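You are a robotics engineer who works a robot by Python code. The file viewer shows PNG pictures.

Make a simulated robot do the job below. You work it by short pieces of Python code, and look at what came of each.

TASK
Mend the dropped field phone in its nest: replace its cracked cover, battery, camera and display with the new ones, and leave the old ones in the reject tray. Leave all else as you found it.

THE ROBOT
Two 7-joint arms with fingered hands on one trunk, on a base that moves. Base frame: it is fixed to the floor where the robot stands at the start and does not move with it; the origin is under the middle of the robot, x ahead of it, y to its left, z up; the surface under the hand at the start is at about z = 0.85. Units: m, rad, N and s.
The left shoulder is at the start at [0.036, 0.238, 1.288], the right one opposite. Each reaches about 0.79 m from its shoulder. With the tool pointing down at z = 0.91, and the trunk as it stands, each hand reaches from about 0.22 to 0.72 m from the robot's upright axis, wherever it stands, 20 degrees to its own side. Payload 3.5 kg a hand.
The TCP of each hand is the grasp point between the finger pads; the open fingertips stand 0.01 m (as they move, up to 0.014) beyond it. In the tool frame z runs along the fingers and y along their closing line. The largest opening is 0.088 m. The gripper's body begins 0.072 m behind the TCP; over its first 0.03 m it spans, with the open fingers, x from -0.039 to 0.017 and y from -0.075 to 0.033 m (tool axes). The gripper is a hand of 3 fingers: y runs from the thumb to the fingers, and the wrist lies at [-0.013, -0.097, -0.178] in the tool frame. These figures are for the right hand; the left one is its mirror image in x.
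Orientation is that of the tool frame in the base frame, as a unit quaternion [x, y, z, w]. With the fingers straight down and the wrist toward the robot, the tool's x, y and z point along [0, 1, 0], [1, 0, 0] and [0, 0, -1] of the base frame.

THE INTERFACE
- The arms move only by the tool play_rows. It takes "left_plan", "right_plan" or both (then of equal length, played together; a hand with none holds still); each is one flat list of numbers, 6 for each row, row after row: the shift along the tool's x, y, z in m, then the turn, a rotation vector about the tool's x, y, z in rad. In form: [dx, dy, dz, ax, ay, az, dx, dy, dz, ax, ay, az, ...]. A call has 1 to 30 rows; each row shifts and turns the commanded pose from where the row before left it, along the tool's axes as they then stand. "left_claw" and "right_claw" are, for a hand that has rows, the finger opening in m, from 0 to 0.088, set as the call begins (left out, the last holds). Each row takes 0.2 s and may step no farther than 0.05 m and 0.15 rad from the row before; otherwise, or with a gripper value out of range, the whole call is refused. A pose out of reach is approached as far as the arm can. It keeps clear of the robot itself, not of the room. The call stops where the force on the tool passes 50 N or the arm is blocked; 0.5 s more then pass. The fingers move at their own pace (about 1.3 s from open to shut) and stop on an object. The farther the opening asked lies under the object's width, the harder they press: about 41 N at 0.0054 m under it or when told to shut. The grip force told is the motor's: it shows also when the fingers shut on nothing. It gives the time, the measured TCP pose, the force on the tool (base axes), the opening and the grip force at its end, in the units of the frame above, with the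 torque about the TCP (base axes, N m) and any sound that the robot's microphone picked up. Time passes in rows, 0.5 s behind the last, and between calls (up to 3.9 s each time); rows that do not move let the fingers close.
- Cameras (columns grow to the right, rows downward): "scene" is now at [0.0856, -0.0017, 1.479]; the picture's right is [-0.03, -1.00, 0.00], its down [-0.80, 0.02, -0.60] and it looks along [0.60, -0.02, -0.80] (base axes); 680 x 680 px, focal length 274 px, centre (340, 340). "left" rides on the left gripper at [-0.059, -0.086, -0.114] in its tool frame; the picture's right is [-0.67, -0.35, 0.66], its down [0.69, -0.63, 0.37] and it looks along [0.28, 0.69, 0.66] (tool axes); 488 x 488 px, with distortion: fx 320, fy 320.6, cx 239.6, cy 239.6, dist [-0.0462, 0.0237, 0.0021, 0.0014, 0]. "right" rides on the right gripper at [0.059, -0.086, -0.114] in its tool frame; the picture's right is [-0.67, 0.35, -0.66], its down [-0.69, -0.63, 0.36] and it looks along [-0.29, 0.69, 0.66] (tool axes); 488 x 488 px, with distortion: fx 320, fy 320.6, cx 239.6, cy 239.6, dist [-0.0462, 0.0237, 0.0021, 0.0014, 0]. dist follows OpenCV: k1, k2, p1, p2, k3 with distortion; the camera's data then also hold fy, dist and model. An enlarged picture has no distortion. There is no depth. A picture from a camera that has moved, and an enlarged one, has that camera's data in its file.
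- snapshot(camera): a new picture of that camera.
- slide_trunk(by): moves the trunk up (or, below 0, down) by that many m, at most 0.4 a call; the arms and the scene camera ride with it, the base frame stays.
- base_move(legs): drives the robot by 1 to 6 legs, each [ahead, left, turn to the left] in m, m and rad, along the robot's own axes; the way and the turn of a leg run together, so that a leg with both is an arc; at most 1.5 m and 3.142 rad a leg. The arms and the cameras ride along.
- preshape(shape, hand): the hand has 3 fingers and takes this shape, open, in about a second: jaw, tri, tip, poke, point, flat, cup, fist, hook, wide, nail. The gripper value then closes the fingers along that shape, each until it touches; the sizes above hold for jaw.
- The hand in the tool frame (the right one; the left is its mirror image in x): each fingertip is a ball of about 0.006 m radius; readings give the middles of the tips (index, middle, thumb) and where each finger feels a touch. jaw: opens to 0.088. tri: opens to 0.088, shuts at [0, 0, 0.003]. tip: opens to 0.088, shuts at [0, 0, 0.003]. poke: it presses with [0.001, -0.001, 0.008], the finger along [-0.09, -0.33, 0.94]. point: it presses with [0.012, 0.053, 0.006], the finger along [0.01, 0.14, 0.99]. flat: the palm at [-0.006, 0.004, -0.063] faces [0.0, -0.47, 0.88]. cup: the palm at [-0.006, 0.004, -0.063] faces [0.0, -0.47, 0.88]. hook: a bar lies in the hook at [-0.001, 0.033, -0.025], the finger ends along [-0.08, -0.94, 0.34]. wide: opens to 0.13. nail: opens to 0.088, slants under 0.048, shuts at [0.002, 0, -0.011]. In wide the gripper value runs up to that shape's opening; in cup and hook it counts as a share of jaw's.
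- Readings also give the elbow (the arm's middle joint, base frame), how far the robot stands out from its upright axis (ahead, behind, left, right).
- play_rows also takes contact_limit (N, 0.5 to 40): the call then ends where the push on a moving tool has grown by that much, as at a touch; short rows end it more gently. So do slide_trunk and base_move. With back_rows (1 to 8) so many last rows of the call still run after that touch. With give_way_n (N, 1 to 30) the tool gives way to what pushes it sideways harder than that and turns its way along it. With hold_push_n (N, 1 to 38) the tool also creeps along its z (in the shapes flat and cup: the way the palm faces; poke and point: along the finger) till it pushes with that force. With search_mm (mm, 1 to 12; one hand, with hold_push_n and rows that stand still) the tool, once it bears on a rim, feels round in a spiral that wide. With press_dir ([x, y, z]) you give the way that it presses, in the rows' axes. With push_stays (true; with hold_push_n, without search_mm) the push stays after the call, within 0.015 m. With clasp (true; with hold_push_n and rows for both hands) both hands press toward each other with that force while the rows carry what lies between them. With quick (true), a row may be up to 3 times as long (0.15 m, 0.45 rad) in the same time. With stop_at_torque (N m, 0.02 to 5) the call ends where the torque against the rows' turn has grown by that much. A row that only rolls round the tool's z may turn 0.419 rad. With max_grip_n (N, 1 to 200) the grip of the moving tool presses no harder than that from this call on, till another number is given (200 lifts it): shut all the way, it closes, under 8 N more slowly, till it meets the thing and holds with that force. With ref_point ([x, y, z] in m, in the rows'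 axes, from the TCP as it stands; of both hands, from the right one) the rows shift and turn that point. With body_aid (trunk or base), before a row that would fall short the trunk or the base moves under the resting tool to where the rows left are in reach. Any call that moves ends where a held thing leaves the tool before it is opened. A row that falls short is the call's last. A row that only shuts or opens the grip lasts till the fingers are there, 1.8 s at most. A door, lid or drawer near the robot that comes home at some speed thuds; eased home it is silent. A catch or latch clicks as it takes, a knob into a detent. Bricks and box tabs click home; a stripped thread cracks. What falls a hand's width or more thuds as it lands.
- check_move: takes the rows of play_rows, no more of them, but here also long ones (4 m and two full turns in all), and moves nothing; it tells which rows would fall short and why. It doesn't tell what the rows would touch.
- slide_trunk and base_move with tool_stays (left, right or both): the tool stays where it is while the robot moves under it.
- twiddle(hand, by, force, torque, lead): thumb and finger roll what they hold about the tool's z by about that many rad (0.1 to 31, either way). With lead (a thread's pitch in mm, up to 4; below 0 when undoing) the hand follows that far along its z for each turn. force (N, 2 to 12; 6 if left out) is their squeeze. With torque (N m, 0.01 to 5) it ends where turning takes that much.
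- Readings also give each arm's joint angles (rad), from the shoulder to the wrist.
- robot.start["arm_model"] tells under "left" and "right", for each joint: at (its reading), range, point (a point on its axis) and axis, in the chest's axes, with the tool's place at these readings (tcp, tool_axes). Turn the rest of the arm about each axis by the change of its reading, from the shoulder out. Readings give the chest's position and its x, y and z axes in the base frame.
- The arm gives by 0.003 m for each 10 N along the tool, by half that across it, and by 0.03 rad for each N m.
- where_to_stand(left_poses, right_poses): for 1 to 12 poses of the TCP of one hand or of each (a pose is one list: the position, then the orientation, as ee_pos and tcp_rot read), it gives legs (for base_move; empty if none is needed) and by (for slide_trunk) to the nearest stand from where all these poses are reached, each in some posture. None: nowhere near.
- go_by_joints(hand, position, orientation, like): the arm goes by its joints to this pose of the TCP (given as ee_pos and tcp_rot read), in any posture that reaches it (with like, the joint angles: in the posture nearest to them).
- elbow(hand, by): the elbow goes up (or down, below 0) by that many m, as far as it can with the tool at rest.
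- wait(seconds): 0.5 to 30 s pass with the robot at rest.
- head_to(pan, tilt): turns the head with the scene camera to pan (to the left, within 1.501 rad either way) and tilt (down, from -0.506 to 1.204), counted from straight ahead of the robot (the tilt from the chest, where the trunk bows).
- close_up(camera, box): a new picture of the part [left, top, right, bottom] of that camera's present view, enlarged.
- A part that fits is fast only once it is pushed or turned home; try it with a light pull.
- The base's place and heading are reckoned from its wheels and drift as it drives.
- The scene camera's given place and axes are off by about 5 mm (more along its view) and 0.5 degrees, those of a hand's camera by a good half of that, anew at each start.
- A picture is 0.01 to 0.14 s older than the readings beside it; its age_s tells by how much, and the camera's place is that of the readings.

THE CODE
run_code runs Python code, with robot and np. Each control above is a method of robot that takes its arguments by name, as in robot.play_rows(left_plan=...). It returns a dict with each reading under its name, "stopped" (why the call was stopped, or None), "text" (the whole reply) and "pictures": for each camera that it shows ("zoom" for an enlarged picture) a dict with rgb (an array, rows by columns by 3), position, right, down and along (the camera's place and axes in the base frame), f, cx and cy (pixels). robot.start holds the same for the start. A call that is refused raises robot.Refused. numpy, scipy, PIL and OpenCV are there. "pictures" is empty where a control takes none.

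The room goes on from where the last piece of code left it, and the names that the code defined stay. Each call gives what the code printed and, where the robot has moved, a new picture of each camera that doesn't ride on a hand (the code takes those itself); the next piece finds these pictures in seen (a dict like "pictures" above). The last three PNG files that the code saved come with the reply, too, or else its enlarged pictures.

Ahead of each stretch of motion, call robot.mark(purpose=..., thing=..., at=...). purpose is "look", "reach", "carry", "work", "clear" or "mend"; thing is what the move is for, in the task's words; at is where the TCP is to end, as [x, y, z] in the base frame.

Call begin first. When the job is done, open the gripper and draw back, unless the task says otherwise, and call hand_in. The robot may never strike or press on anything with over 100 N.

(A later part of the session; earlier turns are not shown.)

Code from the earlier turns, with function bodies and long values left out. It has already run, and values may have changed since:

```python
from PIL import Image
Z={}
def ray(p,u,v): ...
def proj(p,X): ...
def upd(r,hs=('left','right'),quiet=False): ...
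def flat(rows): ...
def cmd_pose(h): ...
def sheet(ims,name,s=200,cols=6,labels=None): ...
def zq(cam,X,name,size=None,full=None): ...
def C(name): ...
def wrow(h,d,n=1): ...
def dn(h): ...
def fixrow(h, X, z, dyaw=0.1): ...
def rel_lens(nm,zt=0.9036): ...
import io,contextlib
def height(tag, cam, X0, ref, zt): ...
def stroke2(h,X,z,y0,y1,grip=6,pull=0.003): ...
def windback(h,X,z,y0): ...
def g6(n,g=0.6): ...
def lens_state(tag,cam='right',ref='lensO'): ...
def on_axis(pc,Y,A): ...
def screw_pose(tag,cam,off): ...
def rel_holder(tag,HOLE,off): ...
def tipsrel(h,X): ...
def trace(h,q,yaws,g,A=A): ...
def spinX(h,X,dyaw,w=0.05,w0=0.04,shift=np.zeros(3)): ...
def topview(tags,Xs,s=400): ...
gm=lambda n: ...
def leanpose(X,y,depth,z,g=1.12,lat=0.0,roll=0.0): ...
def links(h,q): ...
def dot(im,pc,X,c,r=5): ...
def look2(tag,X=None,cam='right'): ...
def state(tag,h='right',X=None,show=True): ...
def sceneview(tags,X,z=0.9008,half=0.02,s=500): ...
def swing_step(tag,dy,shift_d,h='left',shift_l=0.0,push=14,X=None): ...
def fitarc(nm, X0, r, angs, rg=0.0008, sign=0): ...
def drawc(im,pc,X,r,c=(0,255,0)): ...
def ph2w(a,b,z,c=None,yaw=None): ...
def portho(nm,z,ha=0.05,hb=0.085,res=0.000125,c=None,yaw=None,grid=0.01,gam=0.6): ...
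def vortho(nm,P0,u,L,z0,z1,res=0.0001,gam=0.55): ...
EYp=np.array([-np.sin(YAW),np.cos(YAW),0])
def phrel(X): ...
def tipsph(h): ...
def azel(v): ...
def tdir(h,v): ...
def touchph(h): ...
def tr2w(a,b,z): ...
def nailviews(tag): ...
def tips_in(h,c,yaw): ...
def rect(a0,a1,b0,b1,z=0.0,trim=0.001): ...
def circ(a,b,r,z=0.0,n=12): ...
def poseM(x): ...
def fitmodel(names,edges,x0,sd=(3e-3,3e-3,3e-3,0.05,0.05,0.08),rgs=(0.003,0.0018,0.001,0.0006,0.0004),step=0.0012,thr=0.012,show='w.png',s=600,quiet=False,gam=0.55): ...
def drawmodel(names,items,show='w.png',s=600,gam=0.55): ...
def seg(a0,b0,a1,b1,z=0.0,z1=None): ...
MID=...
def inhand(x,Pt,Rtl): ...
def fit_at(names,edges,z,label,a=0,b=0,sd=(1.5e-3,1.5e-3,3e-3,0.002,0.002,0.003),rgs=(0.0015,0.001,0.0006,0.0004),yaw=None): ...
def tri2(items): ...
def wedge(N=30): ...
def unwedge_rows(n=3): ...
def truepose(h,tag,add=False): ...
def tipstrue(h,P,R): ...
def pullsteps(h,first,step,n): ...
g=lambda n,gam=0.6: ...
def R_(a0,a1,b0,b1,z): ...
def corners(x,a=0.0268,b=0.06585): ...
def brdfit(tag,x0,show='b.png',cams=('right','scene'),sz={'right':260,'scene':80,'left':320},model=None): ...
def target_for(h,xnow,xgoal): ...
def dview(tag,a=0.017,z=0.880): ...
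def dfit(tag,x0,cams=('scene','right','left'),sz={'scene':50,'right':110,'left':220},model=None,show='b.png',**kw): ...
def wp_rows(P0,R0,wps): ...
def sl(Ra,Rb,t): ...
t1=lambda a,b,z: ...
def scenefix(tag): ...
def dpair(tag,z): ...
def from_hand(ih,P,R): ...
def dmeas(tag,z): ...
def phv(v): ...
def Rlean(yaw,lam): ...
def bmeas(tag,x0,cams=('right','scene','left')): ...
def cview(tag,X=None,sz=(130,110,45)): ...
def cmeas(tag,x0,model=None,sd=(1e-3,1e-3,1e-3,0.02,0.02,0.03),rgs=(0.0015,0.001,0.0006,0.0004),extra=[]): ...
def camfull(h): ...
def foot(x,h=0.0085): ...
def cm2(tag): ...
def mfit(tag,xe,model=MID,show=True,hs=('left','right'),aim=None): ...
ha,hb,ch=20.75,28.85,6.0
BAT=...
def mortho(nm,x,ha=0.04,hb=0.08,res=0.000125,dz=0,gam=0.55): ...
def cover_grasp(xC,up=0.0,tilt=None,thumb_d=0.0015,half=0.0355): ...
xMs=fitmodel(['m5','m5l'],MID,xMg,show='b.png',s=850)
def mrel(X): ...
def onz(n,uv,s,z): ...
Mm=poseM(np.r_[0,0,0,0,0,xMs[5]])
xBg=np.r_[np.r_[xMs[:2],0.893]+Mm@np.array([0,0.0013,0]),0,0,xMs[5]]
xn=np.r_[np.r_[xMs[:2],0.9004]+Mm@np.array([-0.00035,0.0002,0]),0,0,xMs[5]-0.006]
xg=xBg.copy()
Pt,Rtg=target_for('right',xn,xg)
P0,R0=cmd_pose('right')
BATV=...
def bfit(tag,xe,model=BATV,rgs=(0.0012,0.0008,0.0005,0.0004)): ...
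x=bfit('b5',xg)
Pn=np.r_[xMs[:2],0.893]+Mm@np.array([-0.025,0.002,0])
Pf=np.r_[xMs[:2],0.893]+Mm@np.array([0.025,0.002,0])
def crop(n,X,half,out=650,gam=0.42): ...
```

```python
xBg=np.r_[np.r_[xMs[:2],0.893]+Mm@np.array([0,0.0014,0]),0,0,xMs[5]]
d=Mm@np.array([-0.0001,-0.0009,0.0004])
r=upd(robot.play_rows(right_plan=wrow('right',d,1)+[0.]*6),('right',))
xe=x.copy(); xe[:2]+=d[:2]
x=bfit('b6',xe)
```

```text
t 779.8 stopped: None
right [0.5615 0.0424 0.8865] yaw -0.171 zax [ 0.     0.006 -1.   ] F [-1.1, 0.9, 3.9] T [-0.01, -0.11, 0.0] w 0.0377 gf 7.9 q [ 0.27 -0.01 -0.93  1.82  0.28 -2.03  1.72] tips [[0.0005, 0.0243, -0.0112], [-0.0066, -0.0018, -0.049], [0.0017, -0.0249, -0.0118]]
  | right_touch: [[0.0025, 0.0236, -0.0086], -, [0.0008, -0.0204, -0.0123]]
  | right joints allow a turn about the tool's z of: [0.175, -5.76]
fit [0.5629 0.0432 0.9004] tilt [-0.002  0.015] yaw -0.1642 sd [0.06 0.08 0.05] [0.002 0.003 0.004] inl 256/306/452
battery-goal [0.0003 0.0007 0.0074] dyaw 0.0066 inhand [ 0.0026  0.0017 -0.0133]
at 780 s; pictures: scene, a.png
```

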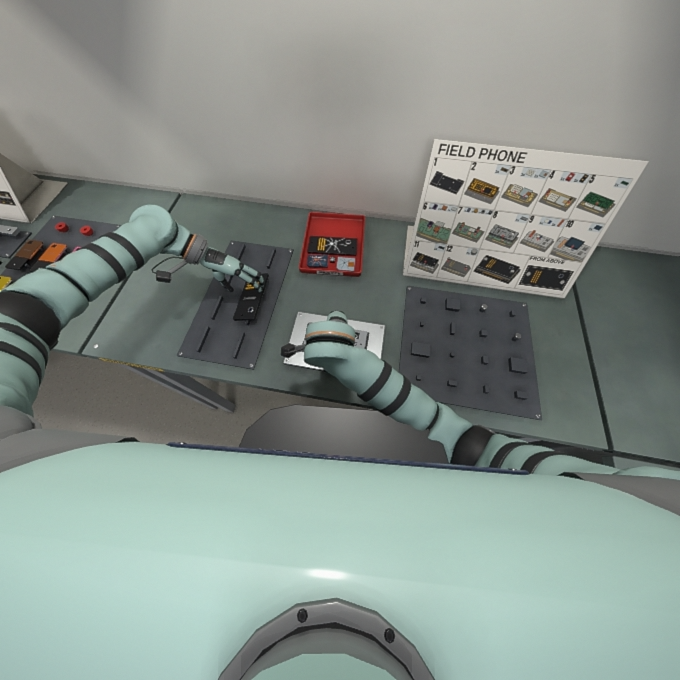

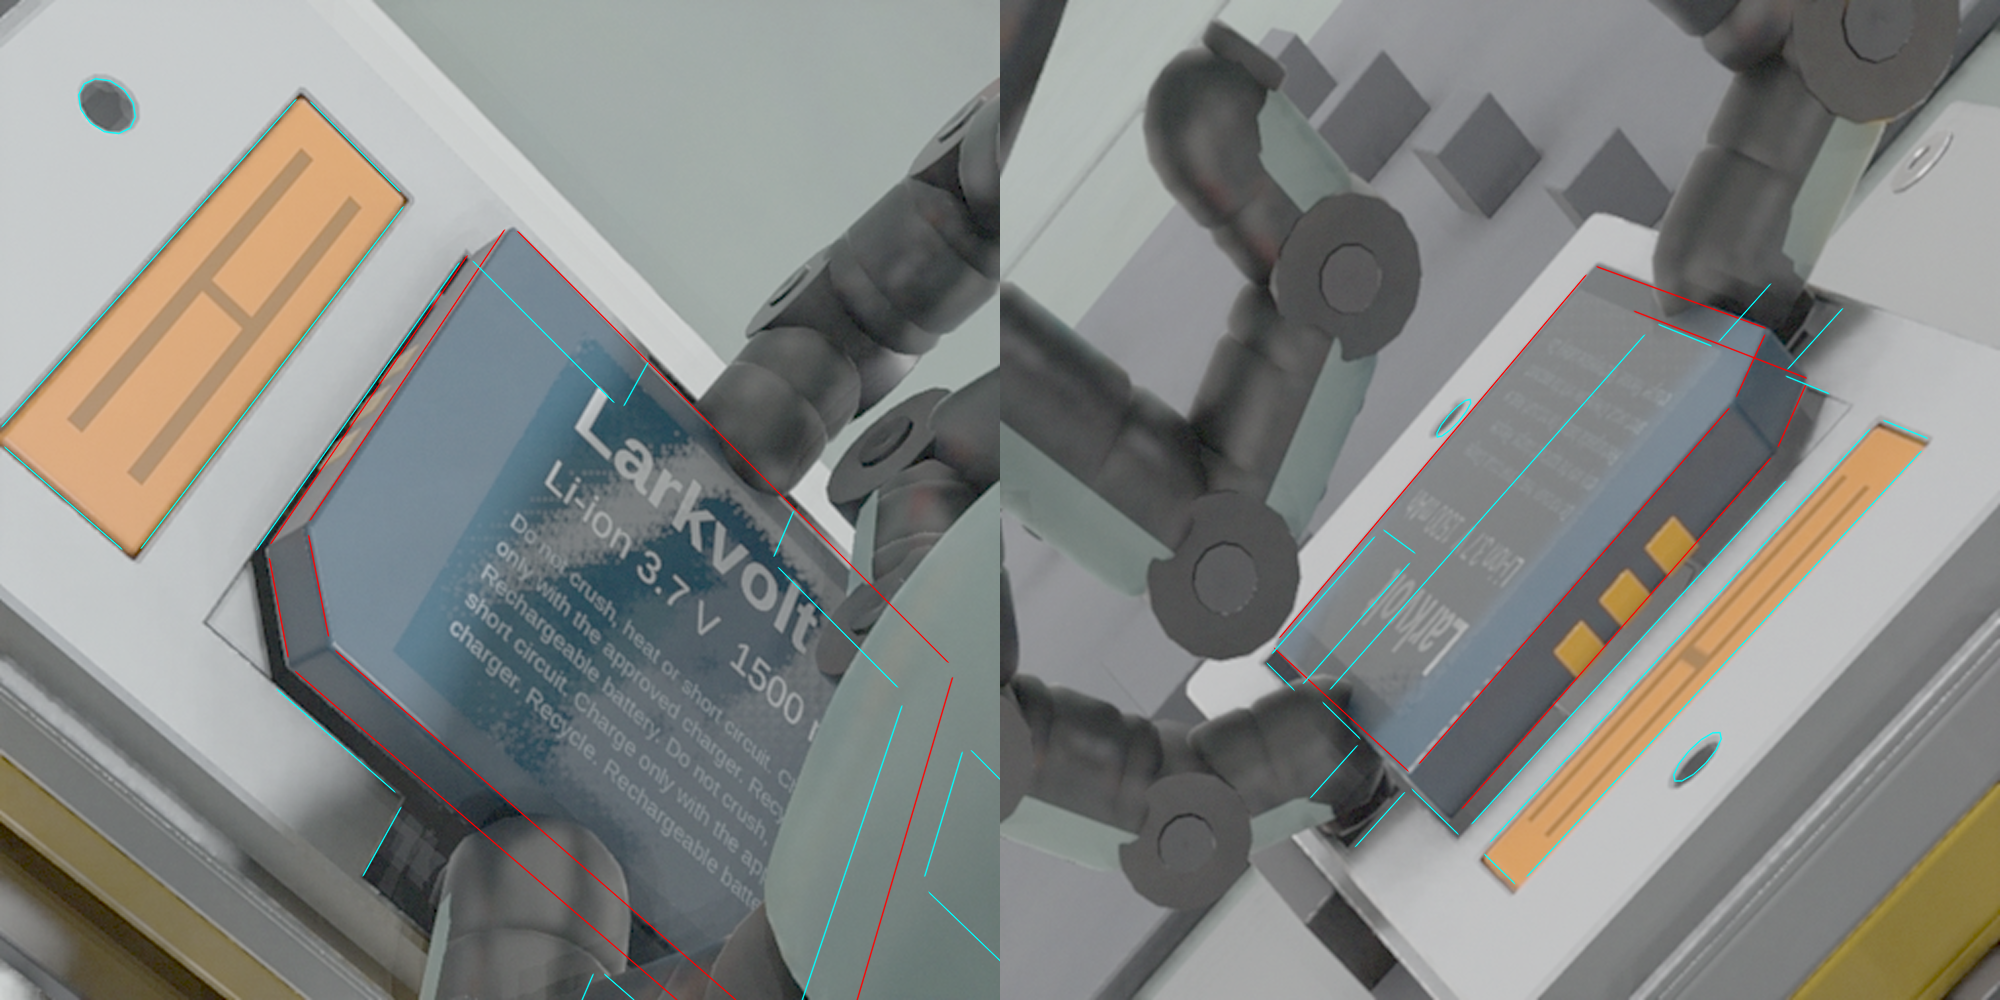

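```python
d=Mm@np.array([-0.0002,-0.0003,0.0014])
r=upd(robot.play_rows(right_plan=wrow('right',d,1)+[0.]*12),('right',))
xe=x.copy(); xe[:2]+=d[:2]
x=bfit('b7',xe)
```

```text
t 780.5 stopped: None
right [0.5605 0.041  0.8883] yaw -0.171 zax [-0.004  0.005 -1.   ] F [-1.1, 0.5, -0.5] T [0.01, -0.01, -0.01] w 0.0377 gf 7.4 q [ 0.27 -0.01 -0.93  1.82  0.28 -2.04  1.72] tips [[0.0012, 0.0251, -0.0101], [-0.0066, -0.0018, -0.049], [0.0017, -0.0249, -0.0118]]
  | left_mean force: [-0.3, -0.2, -0.01]
  | right_mean force: [0.43, 0.45, -0.47]
  | right_touch: [[0.0016, 0.021, -0.0107], -, [0.0005, -0.0201, -0.0117]]
  | right joints allow a turn about the tool's z of: [0.175, -5.76]
fit [0.5627 0.0438 0.9013] tilt [-0.004  0.025] yaw -0.1670 sd [0.06 0.08 0.05] [0.002 0.003 0.004] inl 218/294/452
battery-goal [-0.0001  0.0012  0.0083] dyaw 0.0039 inhand [ 0.0035  0.0016 -0.0132]
at 781 s; pictures: scene, a.png
```

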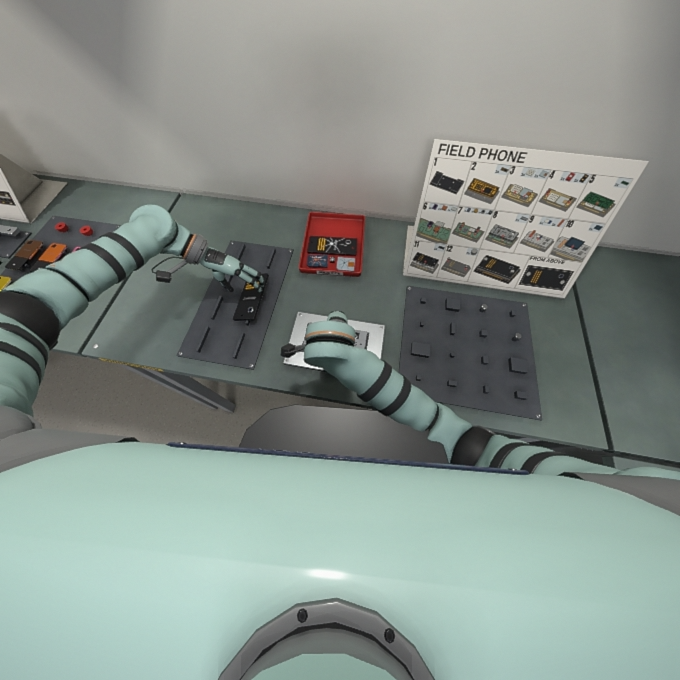

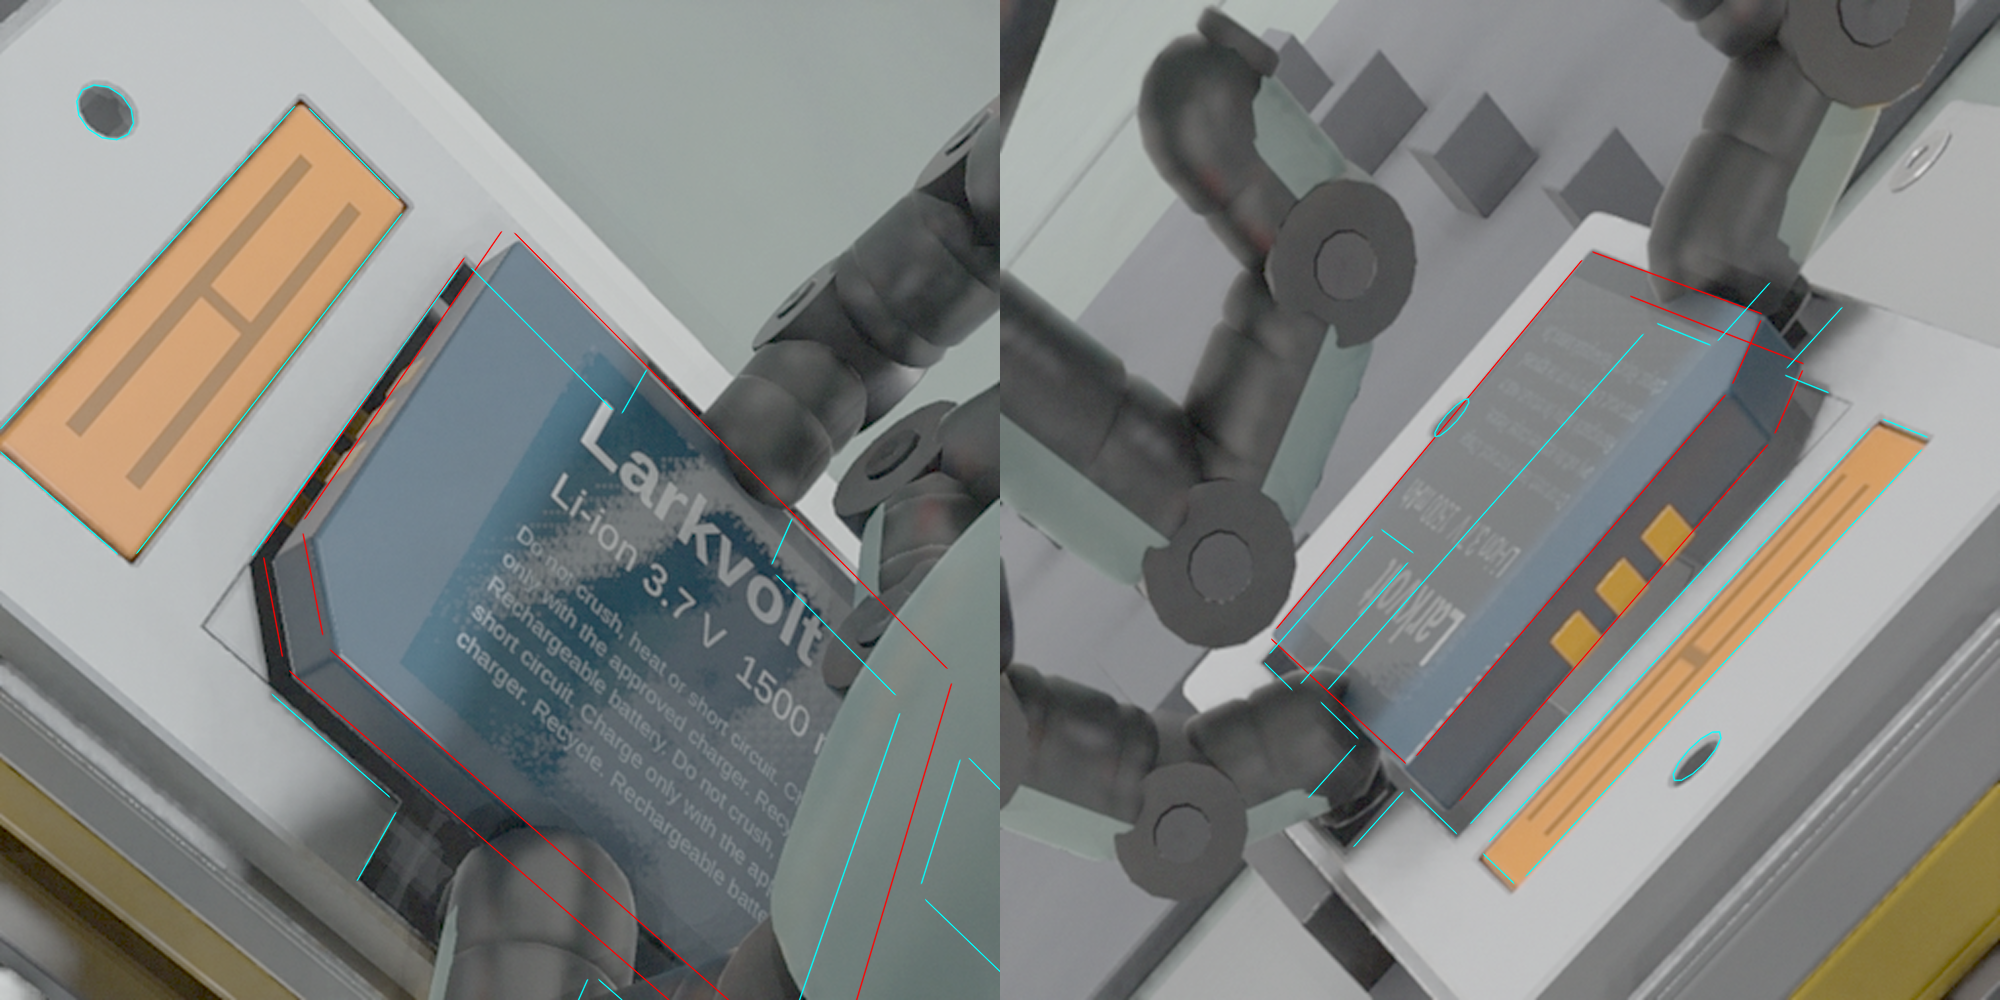

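```python
xe=x.copy(); xe[:3]+=Mm@np.array([0,-0.0013,-0.0003])
x=fitmodel(['b7l','b7r'],BATV,xe,show=None,rgs=(0.0006,0.0004,0.0003),sd=(1.5e-3,1.5e-3,1.5e-3,0.03,0.02,0.02))
print('battery-goal',(poseM(xBg).T@(x[:3]-xBg[:3])).round(4),'dyaw %.4f'%(x[5]-xBg[5]))
drawmodel(['b7r','b7l'],[(BATV,x,(255,0,0)),(MID,xMs,(0,255,255))],'a.png',1000,0.45)
for nm,a,b in (('top ch-left',(314,536),(727,390)),('top far-left',(519,241),(406,762)),('bot ch-left',(273,558),(768,441)),('bot far-left',(474,272),(449,809)),('bay far-left',(465,256),(458,836)),('bay near-left',(201,627),(853,402))):
    X,e=tri2([('b7r',a,1000),('b7l',b,1000)]); print(nm,mrel(X),e)
```

```text
fit [0.5626 0.0425 0.9009] tilt [-0.005  0.026] yaw -0.1703 sd [0.07 0.07 0.05] [0.002 0.003 0.004] inl 282/305/452
battery-goal [ 0.     -0.0001  0.0079] dyaw 0.0005
top ch-left [-14.89  30.14 901.28] [0.1, 0.1]
top far-left [ 20.47  29.81 900.39] [0.0, 0.0]
bot ch-left [-14.92  30.25 896.17] [0.0, 0.0]
bot far-left [ 20.22  29.82 894.88] [0.3, 0.3]
bay far-left [ 21.44  31.11 893.58] [0.1, 0.1]
bay near-left [-21.19  30.92 893.5 ] [0.1, 0.1]
at 781 s; pictures: a.png
```

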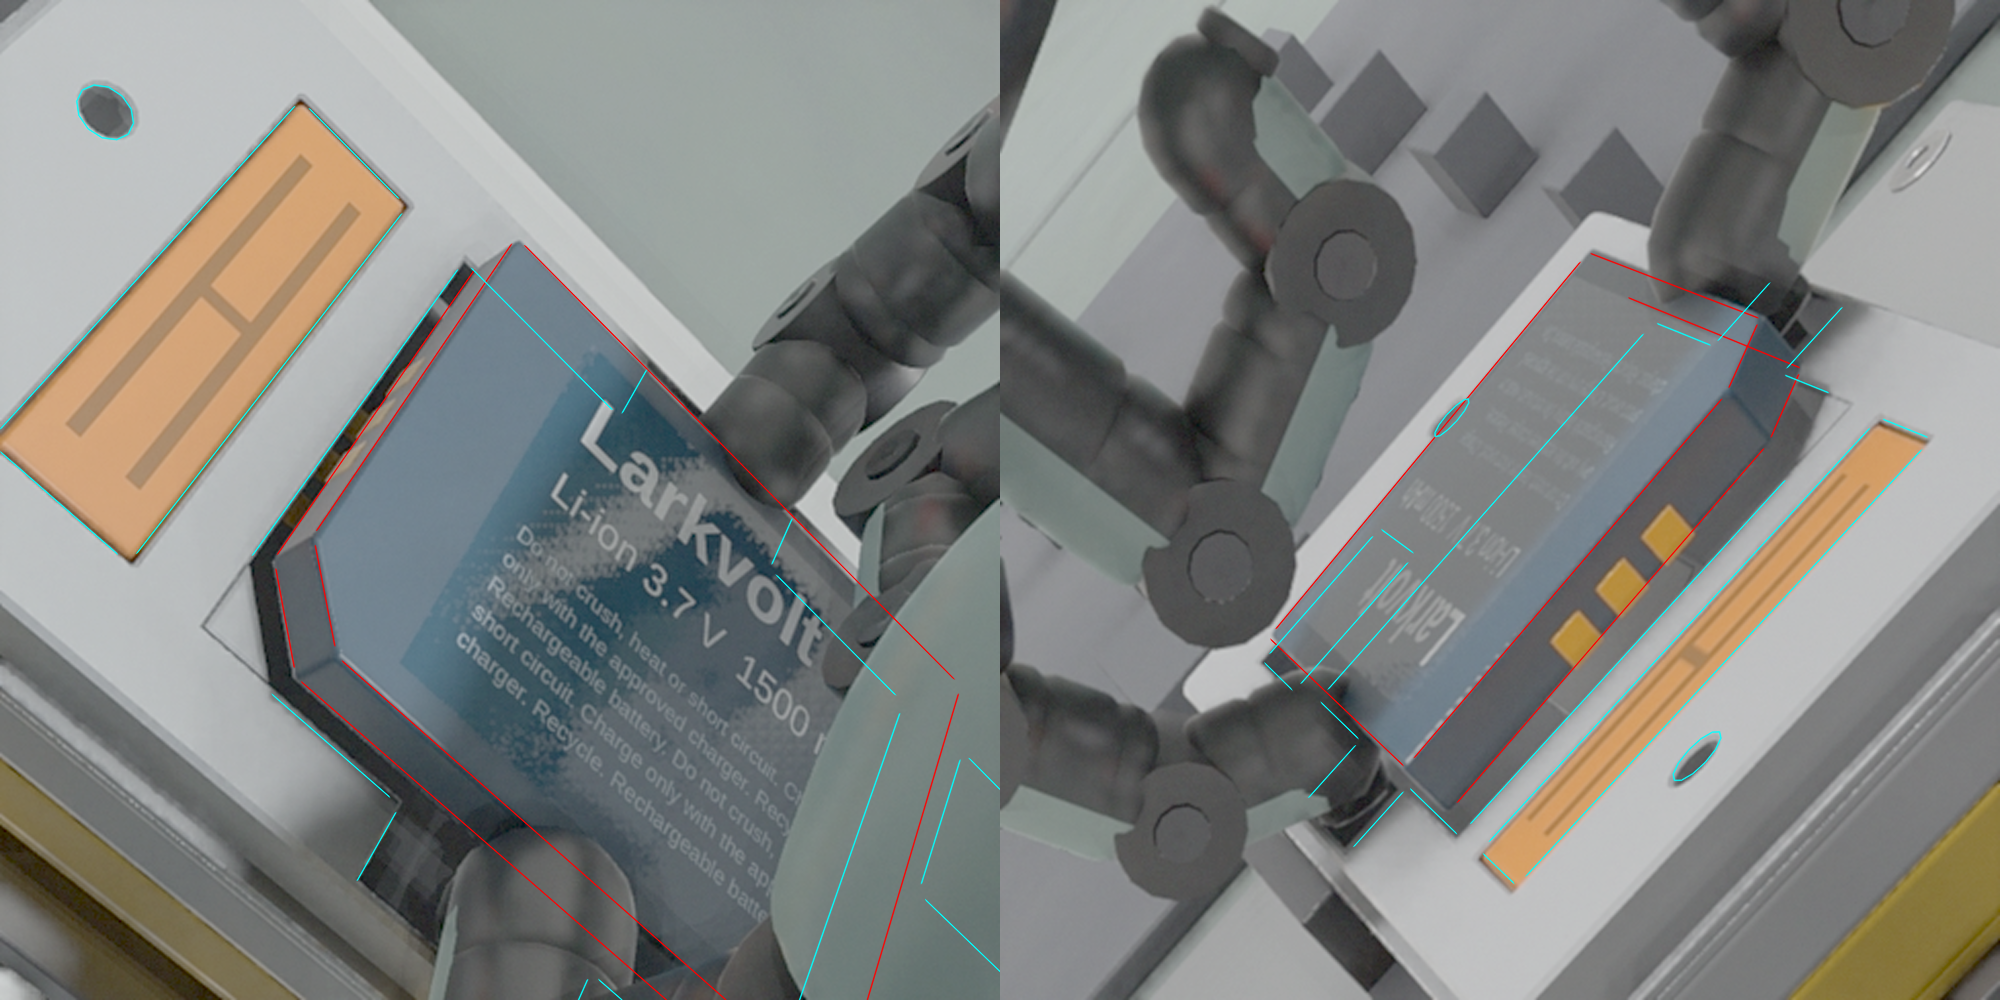

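```python
xb0=np.array([0.5495,-0.1587,0.872,0,0,-0.1633])
Image.fromarray(np.vstack([np.hstack([mortho(n,xb0,0.026,0.034,0.00008,gam=0.45) for n in ('b0','b0r')]),np.hstack([mortho('b1r',xb0,0.026,0.034,0.00008,gam=0.45),mortho('m5',xBg+[0,0,0.0002,0,0,0],0.026,0.034,0.00008,gam=0.7)])])).save('a.png')
```

```text
at 781 s; pictures: a.png
```

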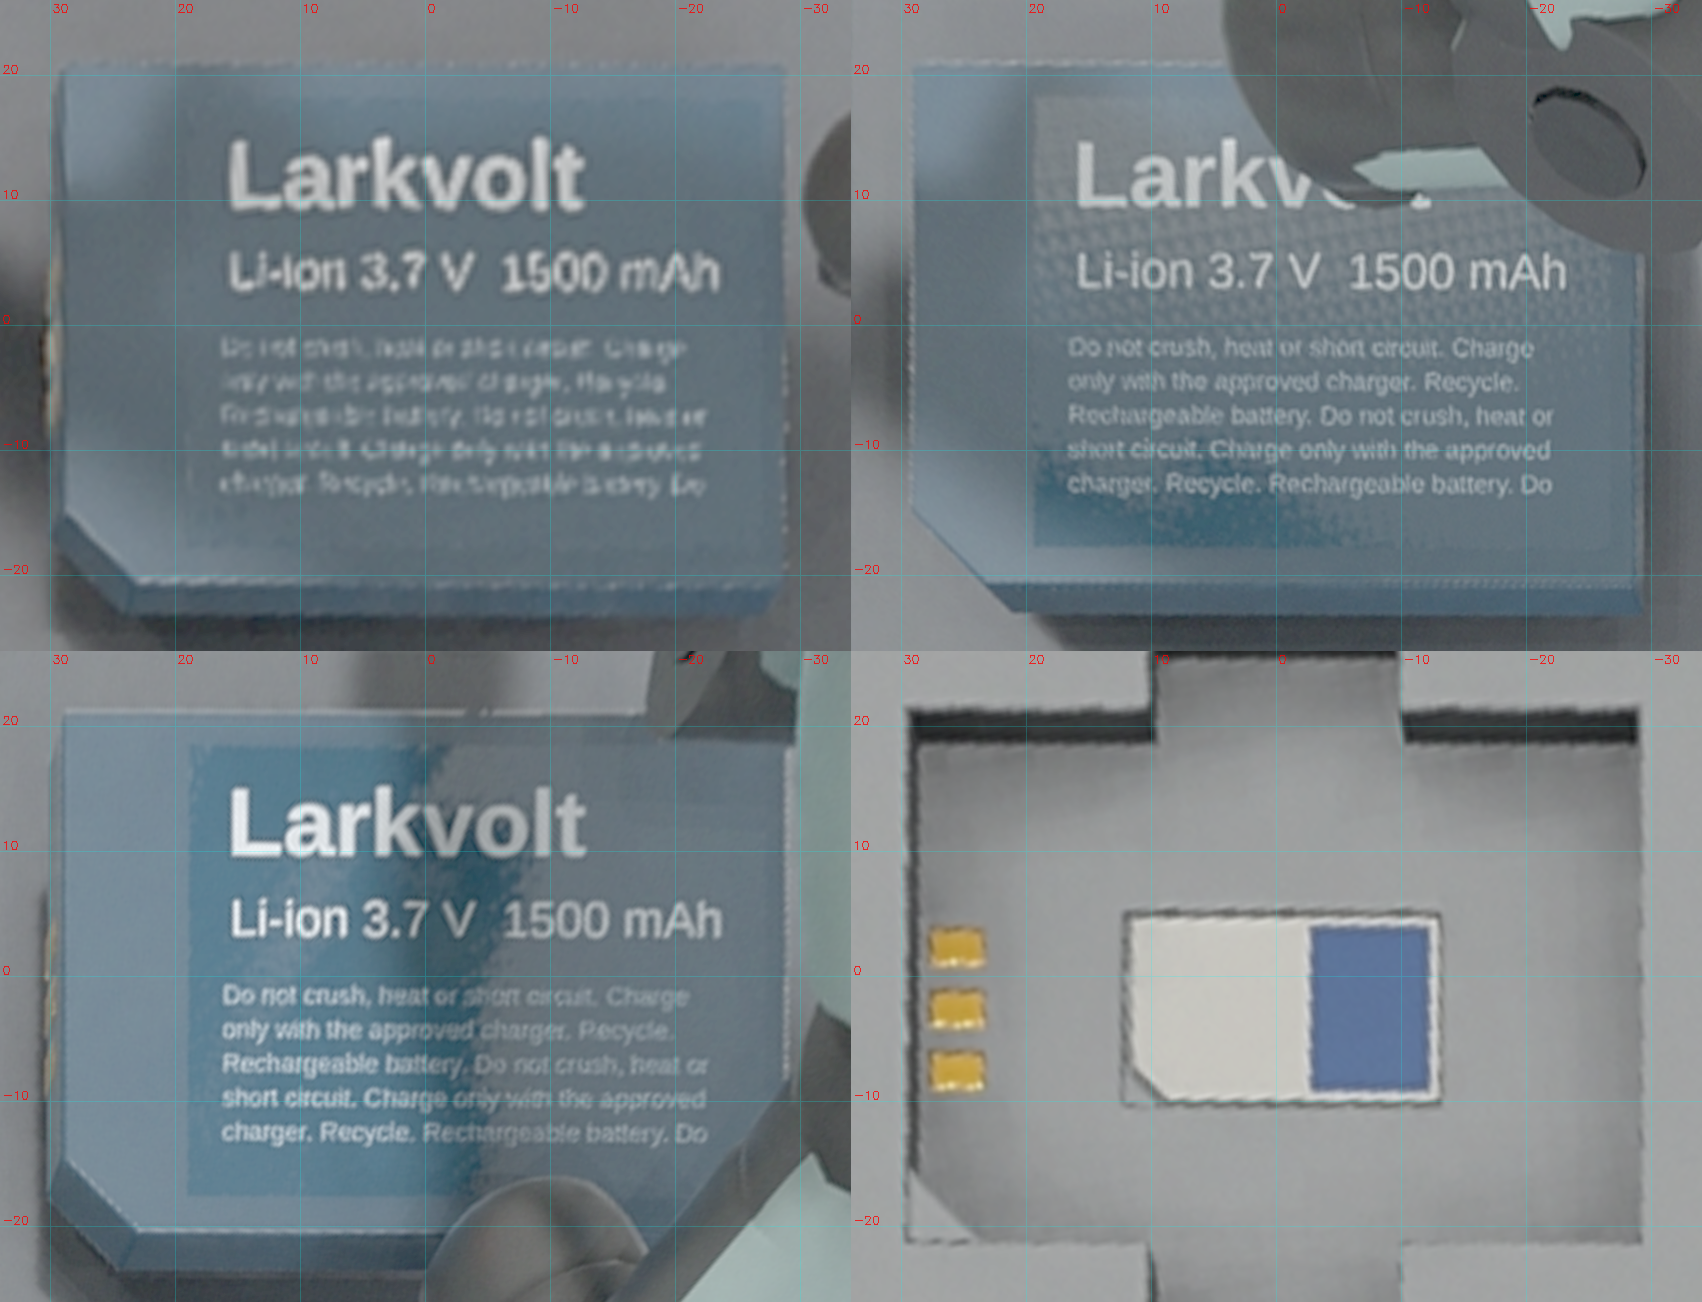

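```python
d=Mm@np.array([0.00015,0.00025,-0.0005])
r=upd(robot.play_rows(right_plan=wrow('right',d,1)+[0.]*6),('right',))
xe=x.copy(); xe[:3]+=d
ha,hb=21.0,29.0
BATV=seg(ha,hb-1,ha,-hb+1)+seg(ha-1,-hb,-ha+1,-hb)+sum([seg(-ha,-hb+1,-ha,hb-ch-0.5,z)+seg(-ha+0.5,hb-ch+0.5,-ha+ch-0.5,hb-0.5,z)+seg(-ha+ch+0.5,hb,ha-1,hb,z) for z in (0,-0.0051)],[])
x=bfit('b8',xe,BATV,rgs=(0.0007,0.0005,0.0003))
xm=fitmodel(['b8l','b8r'],MID[10:38]+MID[5:6]+MID[2:3],xMs,show=None,rgs=(0.0007,0.0005,0.0003),sd=(1e-3,1e-3,0.3e-3,0.002,0.002,0.005)); print(mrel(xm[:3]))
```

```text
t 781.2 stopped: None
right [0.5618 0.0396 0.8875] yaw -0.171 zax [-0.004  0.005 -1.   ] F [-0.1, -0.6, 0.9] T [-0.04, -0.03, 0.01] w 0.0377 gf 8.1 q [ 0.26 -0.01 -0.93  1.83  0.28 -2.03  1.72] tips [[0.0012, 0.0251, -0.0101], [-0.0066, -0.0018, -0.049], [0.0017, -0.0249, -0.0118]]
  | right_touch: [[0.001, 0.0231, -0.0099], -, [0.001, -0.0201, -0.012]]
  | right joints allow a turn about the tool's z of: [0.175, -5.76]
fit [0.5628 0.0431 0.9009] tilt [-0.001  0.02 ] yaw -0.1701 sd [0.05 0.08 0.05] [0.002 0.003 0.003] inl 235/277/458
battery-goal [0.0002 0.0006 0.0079] dyaw 0.0007 inhand [ 0.0025  0.0016 -0.0129]
fit [0.5626 0.0414 0.8933] tilt [ 0.002 -0.002] yaw -0.1686 sd [0.12 0.06 0.07] [0.001 0.003 0.003] inl 263/264/286
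[  0.27   0.33 893.35]
at 781 s; pictures: scene, a.png
```

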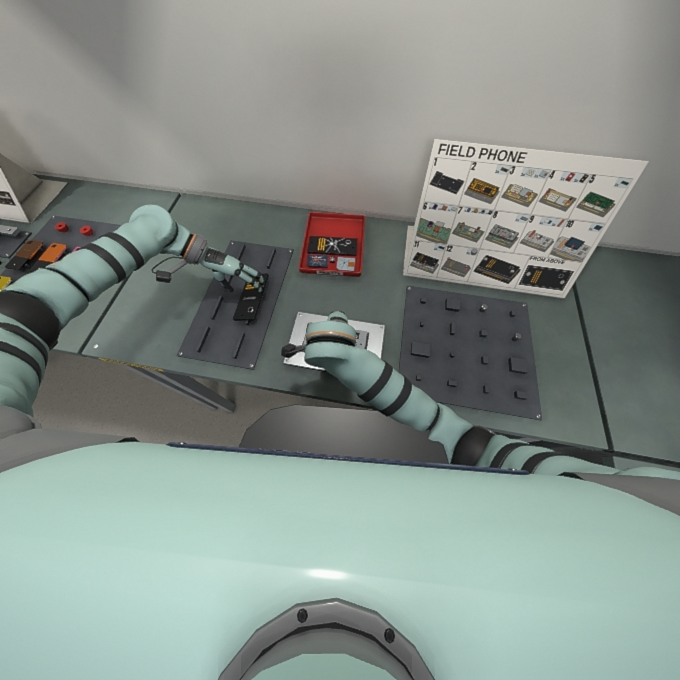

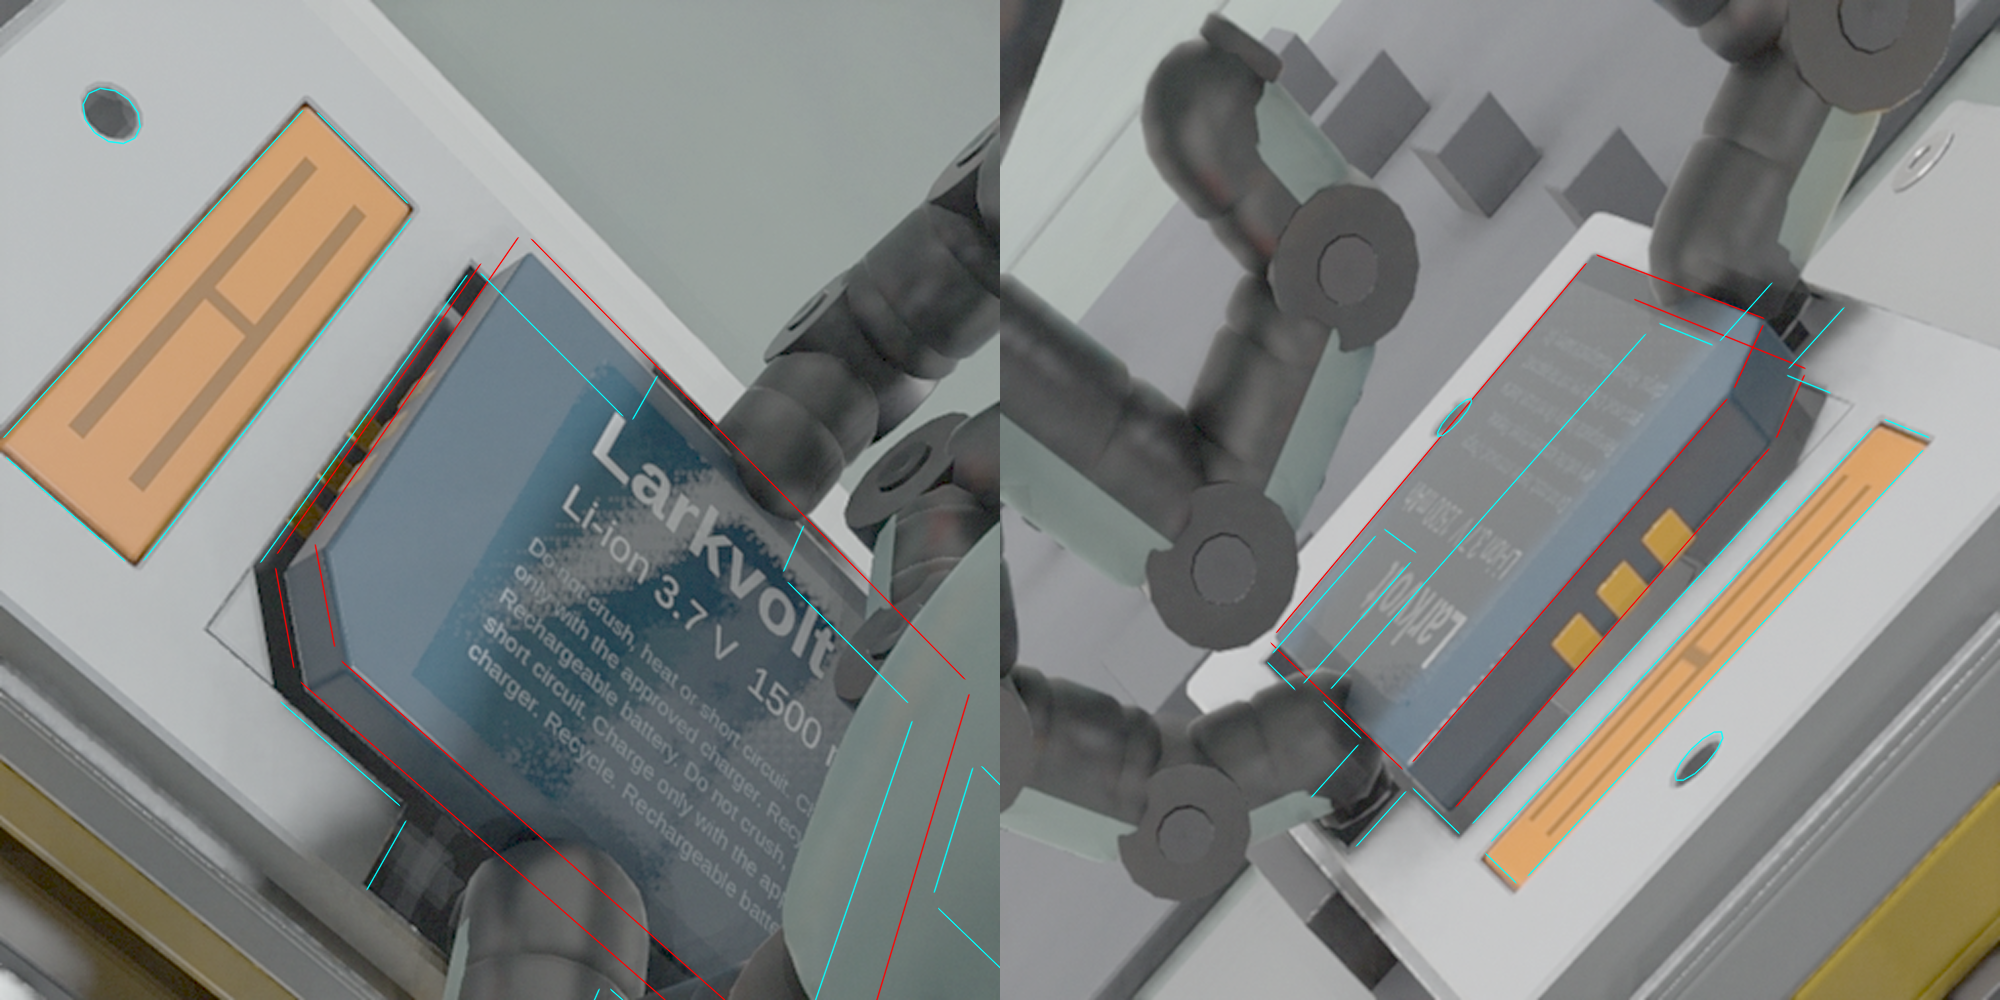

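```python
def bmeasure(tag,x0):
    best=None
    for db in (-0.0015,-0.001,-0.0005,0,0.0005,0.001):
        xe=x0.copy(); xe[:3]+=Mm@np.array([0,db,0])
        with contextlib.redirect_stdout(io.StringIO()) as f: y=fitmodel([tag+'l',tag+'r'],BATV,xe,show=None,rgs=(0.0005,0.0003),sd=(1.5e-3,1.5e-3,1.5e-3,0.03,0.02,0.02))
        n=int(f.getvalue().split('inl ')[1].split('/')[0])
        if best is None or n>best[0]: best=(n,y)
    x=best[1]
    xm=fitmodel([tag+'l',tag+'r'],MID[10:38]+MID[5:6]+MID[2:3],xMs,show=None,rgs=(0.0007,0.0005,0.0003),sd=(1e-3,1e-3,0.3e-3,0.002,0.002,0.005),quiet=True)
    print(best[0],'battery - bay centre (mm)',((Mm.T@(x[:3]-xm[:3]))*1000-[0,1.3,0]).round(2),'tilt',x[3:5].round(3),'dyaw %.4f'%(x[5]-xm[5]))
    drawmodel([tag+'r',tag+'l'],[(BATV,x,(255,0,0)),(MID,xm,(0,255,255))],'a.png',1000,0.45)
    return x
x=bmeasure('b8',x)
r=upd(robot.play_rows(right_plan=wrow('right',Mm@np.array([0,0.0005,0]),1)),('right',))
with contextlib.redirect_stdout(io.StringIO()): bfit('b9',x,BATV)
x=bmeasure('b9',x+np.r_[Mm@np.array([0,0.0006,0]),0,0,0])
```

```text
248 battery - bay centre (mm) [-0.14 -0.9   7.34] tilt [-0.002  0.025] dyaw -0.0042
t 781.6 stopped: None
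right [0.5607 0.0399 0.8875] yaw -0.171 zax [-0.004  0.005 -1.   ] F [-0.9, -0.5, 0.0] T [-0.01, 0.05, 0.02] w 0.0378 gf 8.4 q [ 0.27 -0.01 -0.93  1.82  0.28 -2.03  1.72] tips [[0.0012, 0.0251, -0.0101], [-0.0066, -0.0018, -0.049], [0.0017, -0.0249, -0.0118]]
  | right_touch: [[0.001, 0.0218, -0.0095], -, [0.0007, -0.0216, -0.0116]]
  | right joints allow a turn about the tool's z of: [0.175, -5.76]
270 battery - bay centre (mm) [-0.2  -0.44  6.96] tilt [-0.003  0.027] dyaw -0.0022
at 782 s; pictures: scene, a.png
```

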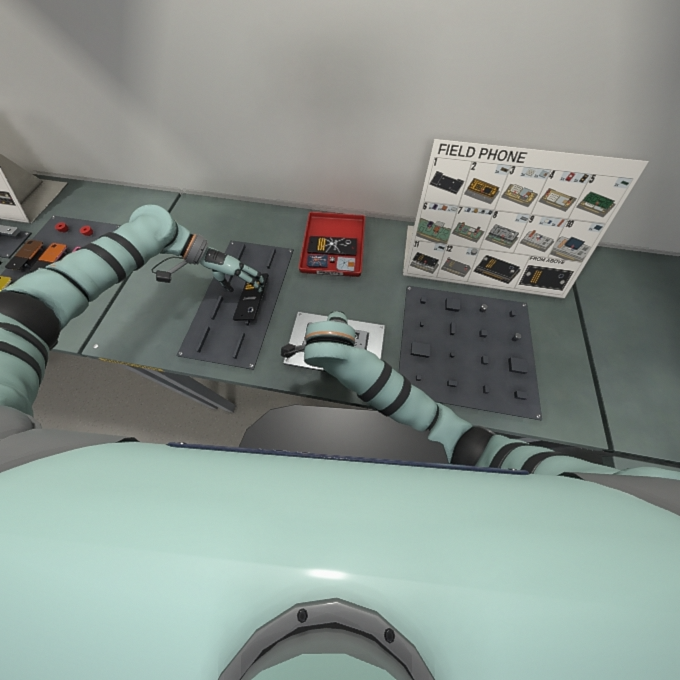

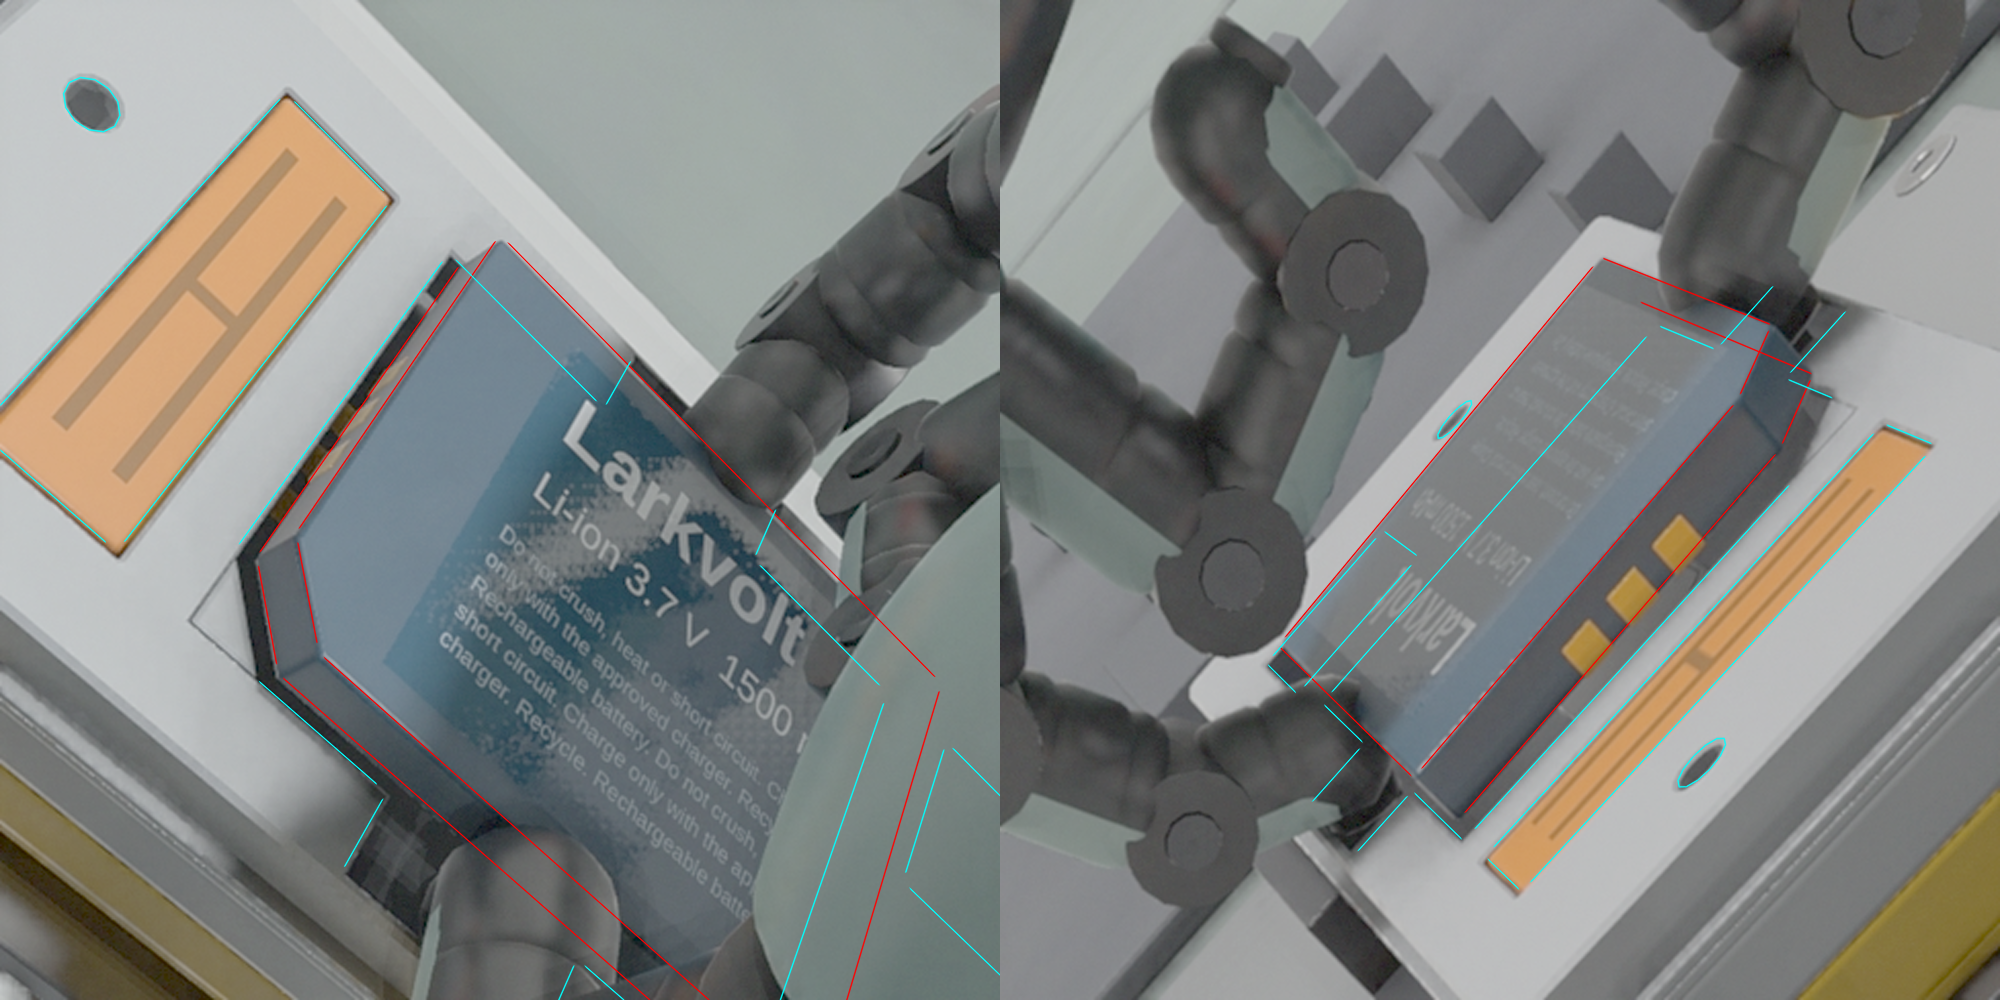

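```python
r=upd(robot.play_rows(right_plan=wrow('right',Mm@np.array([0.0001,0.0004,0]),1)+[0.]*6,right_claw=0.046),('right',))
print([l for l in r['text'].split('\n') if 'heard' in l])
xe=xBg.copy(); xe[2]=0.8945
x=bfit('b10',xe,BAT,rgs=(0.0015,0.001,0.0005))
```

```text
t 782.8 stopped: None
right [0.5627 0.042  0.8886] yaw -0.171 zax [-0.004  0.005 -1.   ] F [-0.4, -0.3, 1.3] T [0.01, 0.01, 0.02] w 0.045 gf 0.0 q [ 0.27 -0.02 -0.93  1.82  0.28 -2.04  1.72] tips [[0.0004, 0.029, -0.0107], [-0.0066, -0.0018, -0.049], [-0.0001, -0.0297, -0.0121]]
  | right_touch: [[0.0025, 0.0306, -0.005], -, [-0.0033, -0.0256, -0.0037]]
  | right joints allow a turn about the tool's z of: [0.175, -5.76]
[]
fit [0.5629 0.0432 0.8938] tilt [-0.005 -0.048] yaw -0.1690 sd [0.06 0.11 0.11] [0.005 0.006 0.004] inl 146/192/304
battery-goal [0.0003 0.0008 0.0008] dyaw 0.0018 inhand [ 0.0018  0.0015 -0.0058]
at 783 s; pictures: scene, a.png
```

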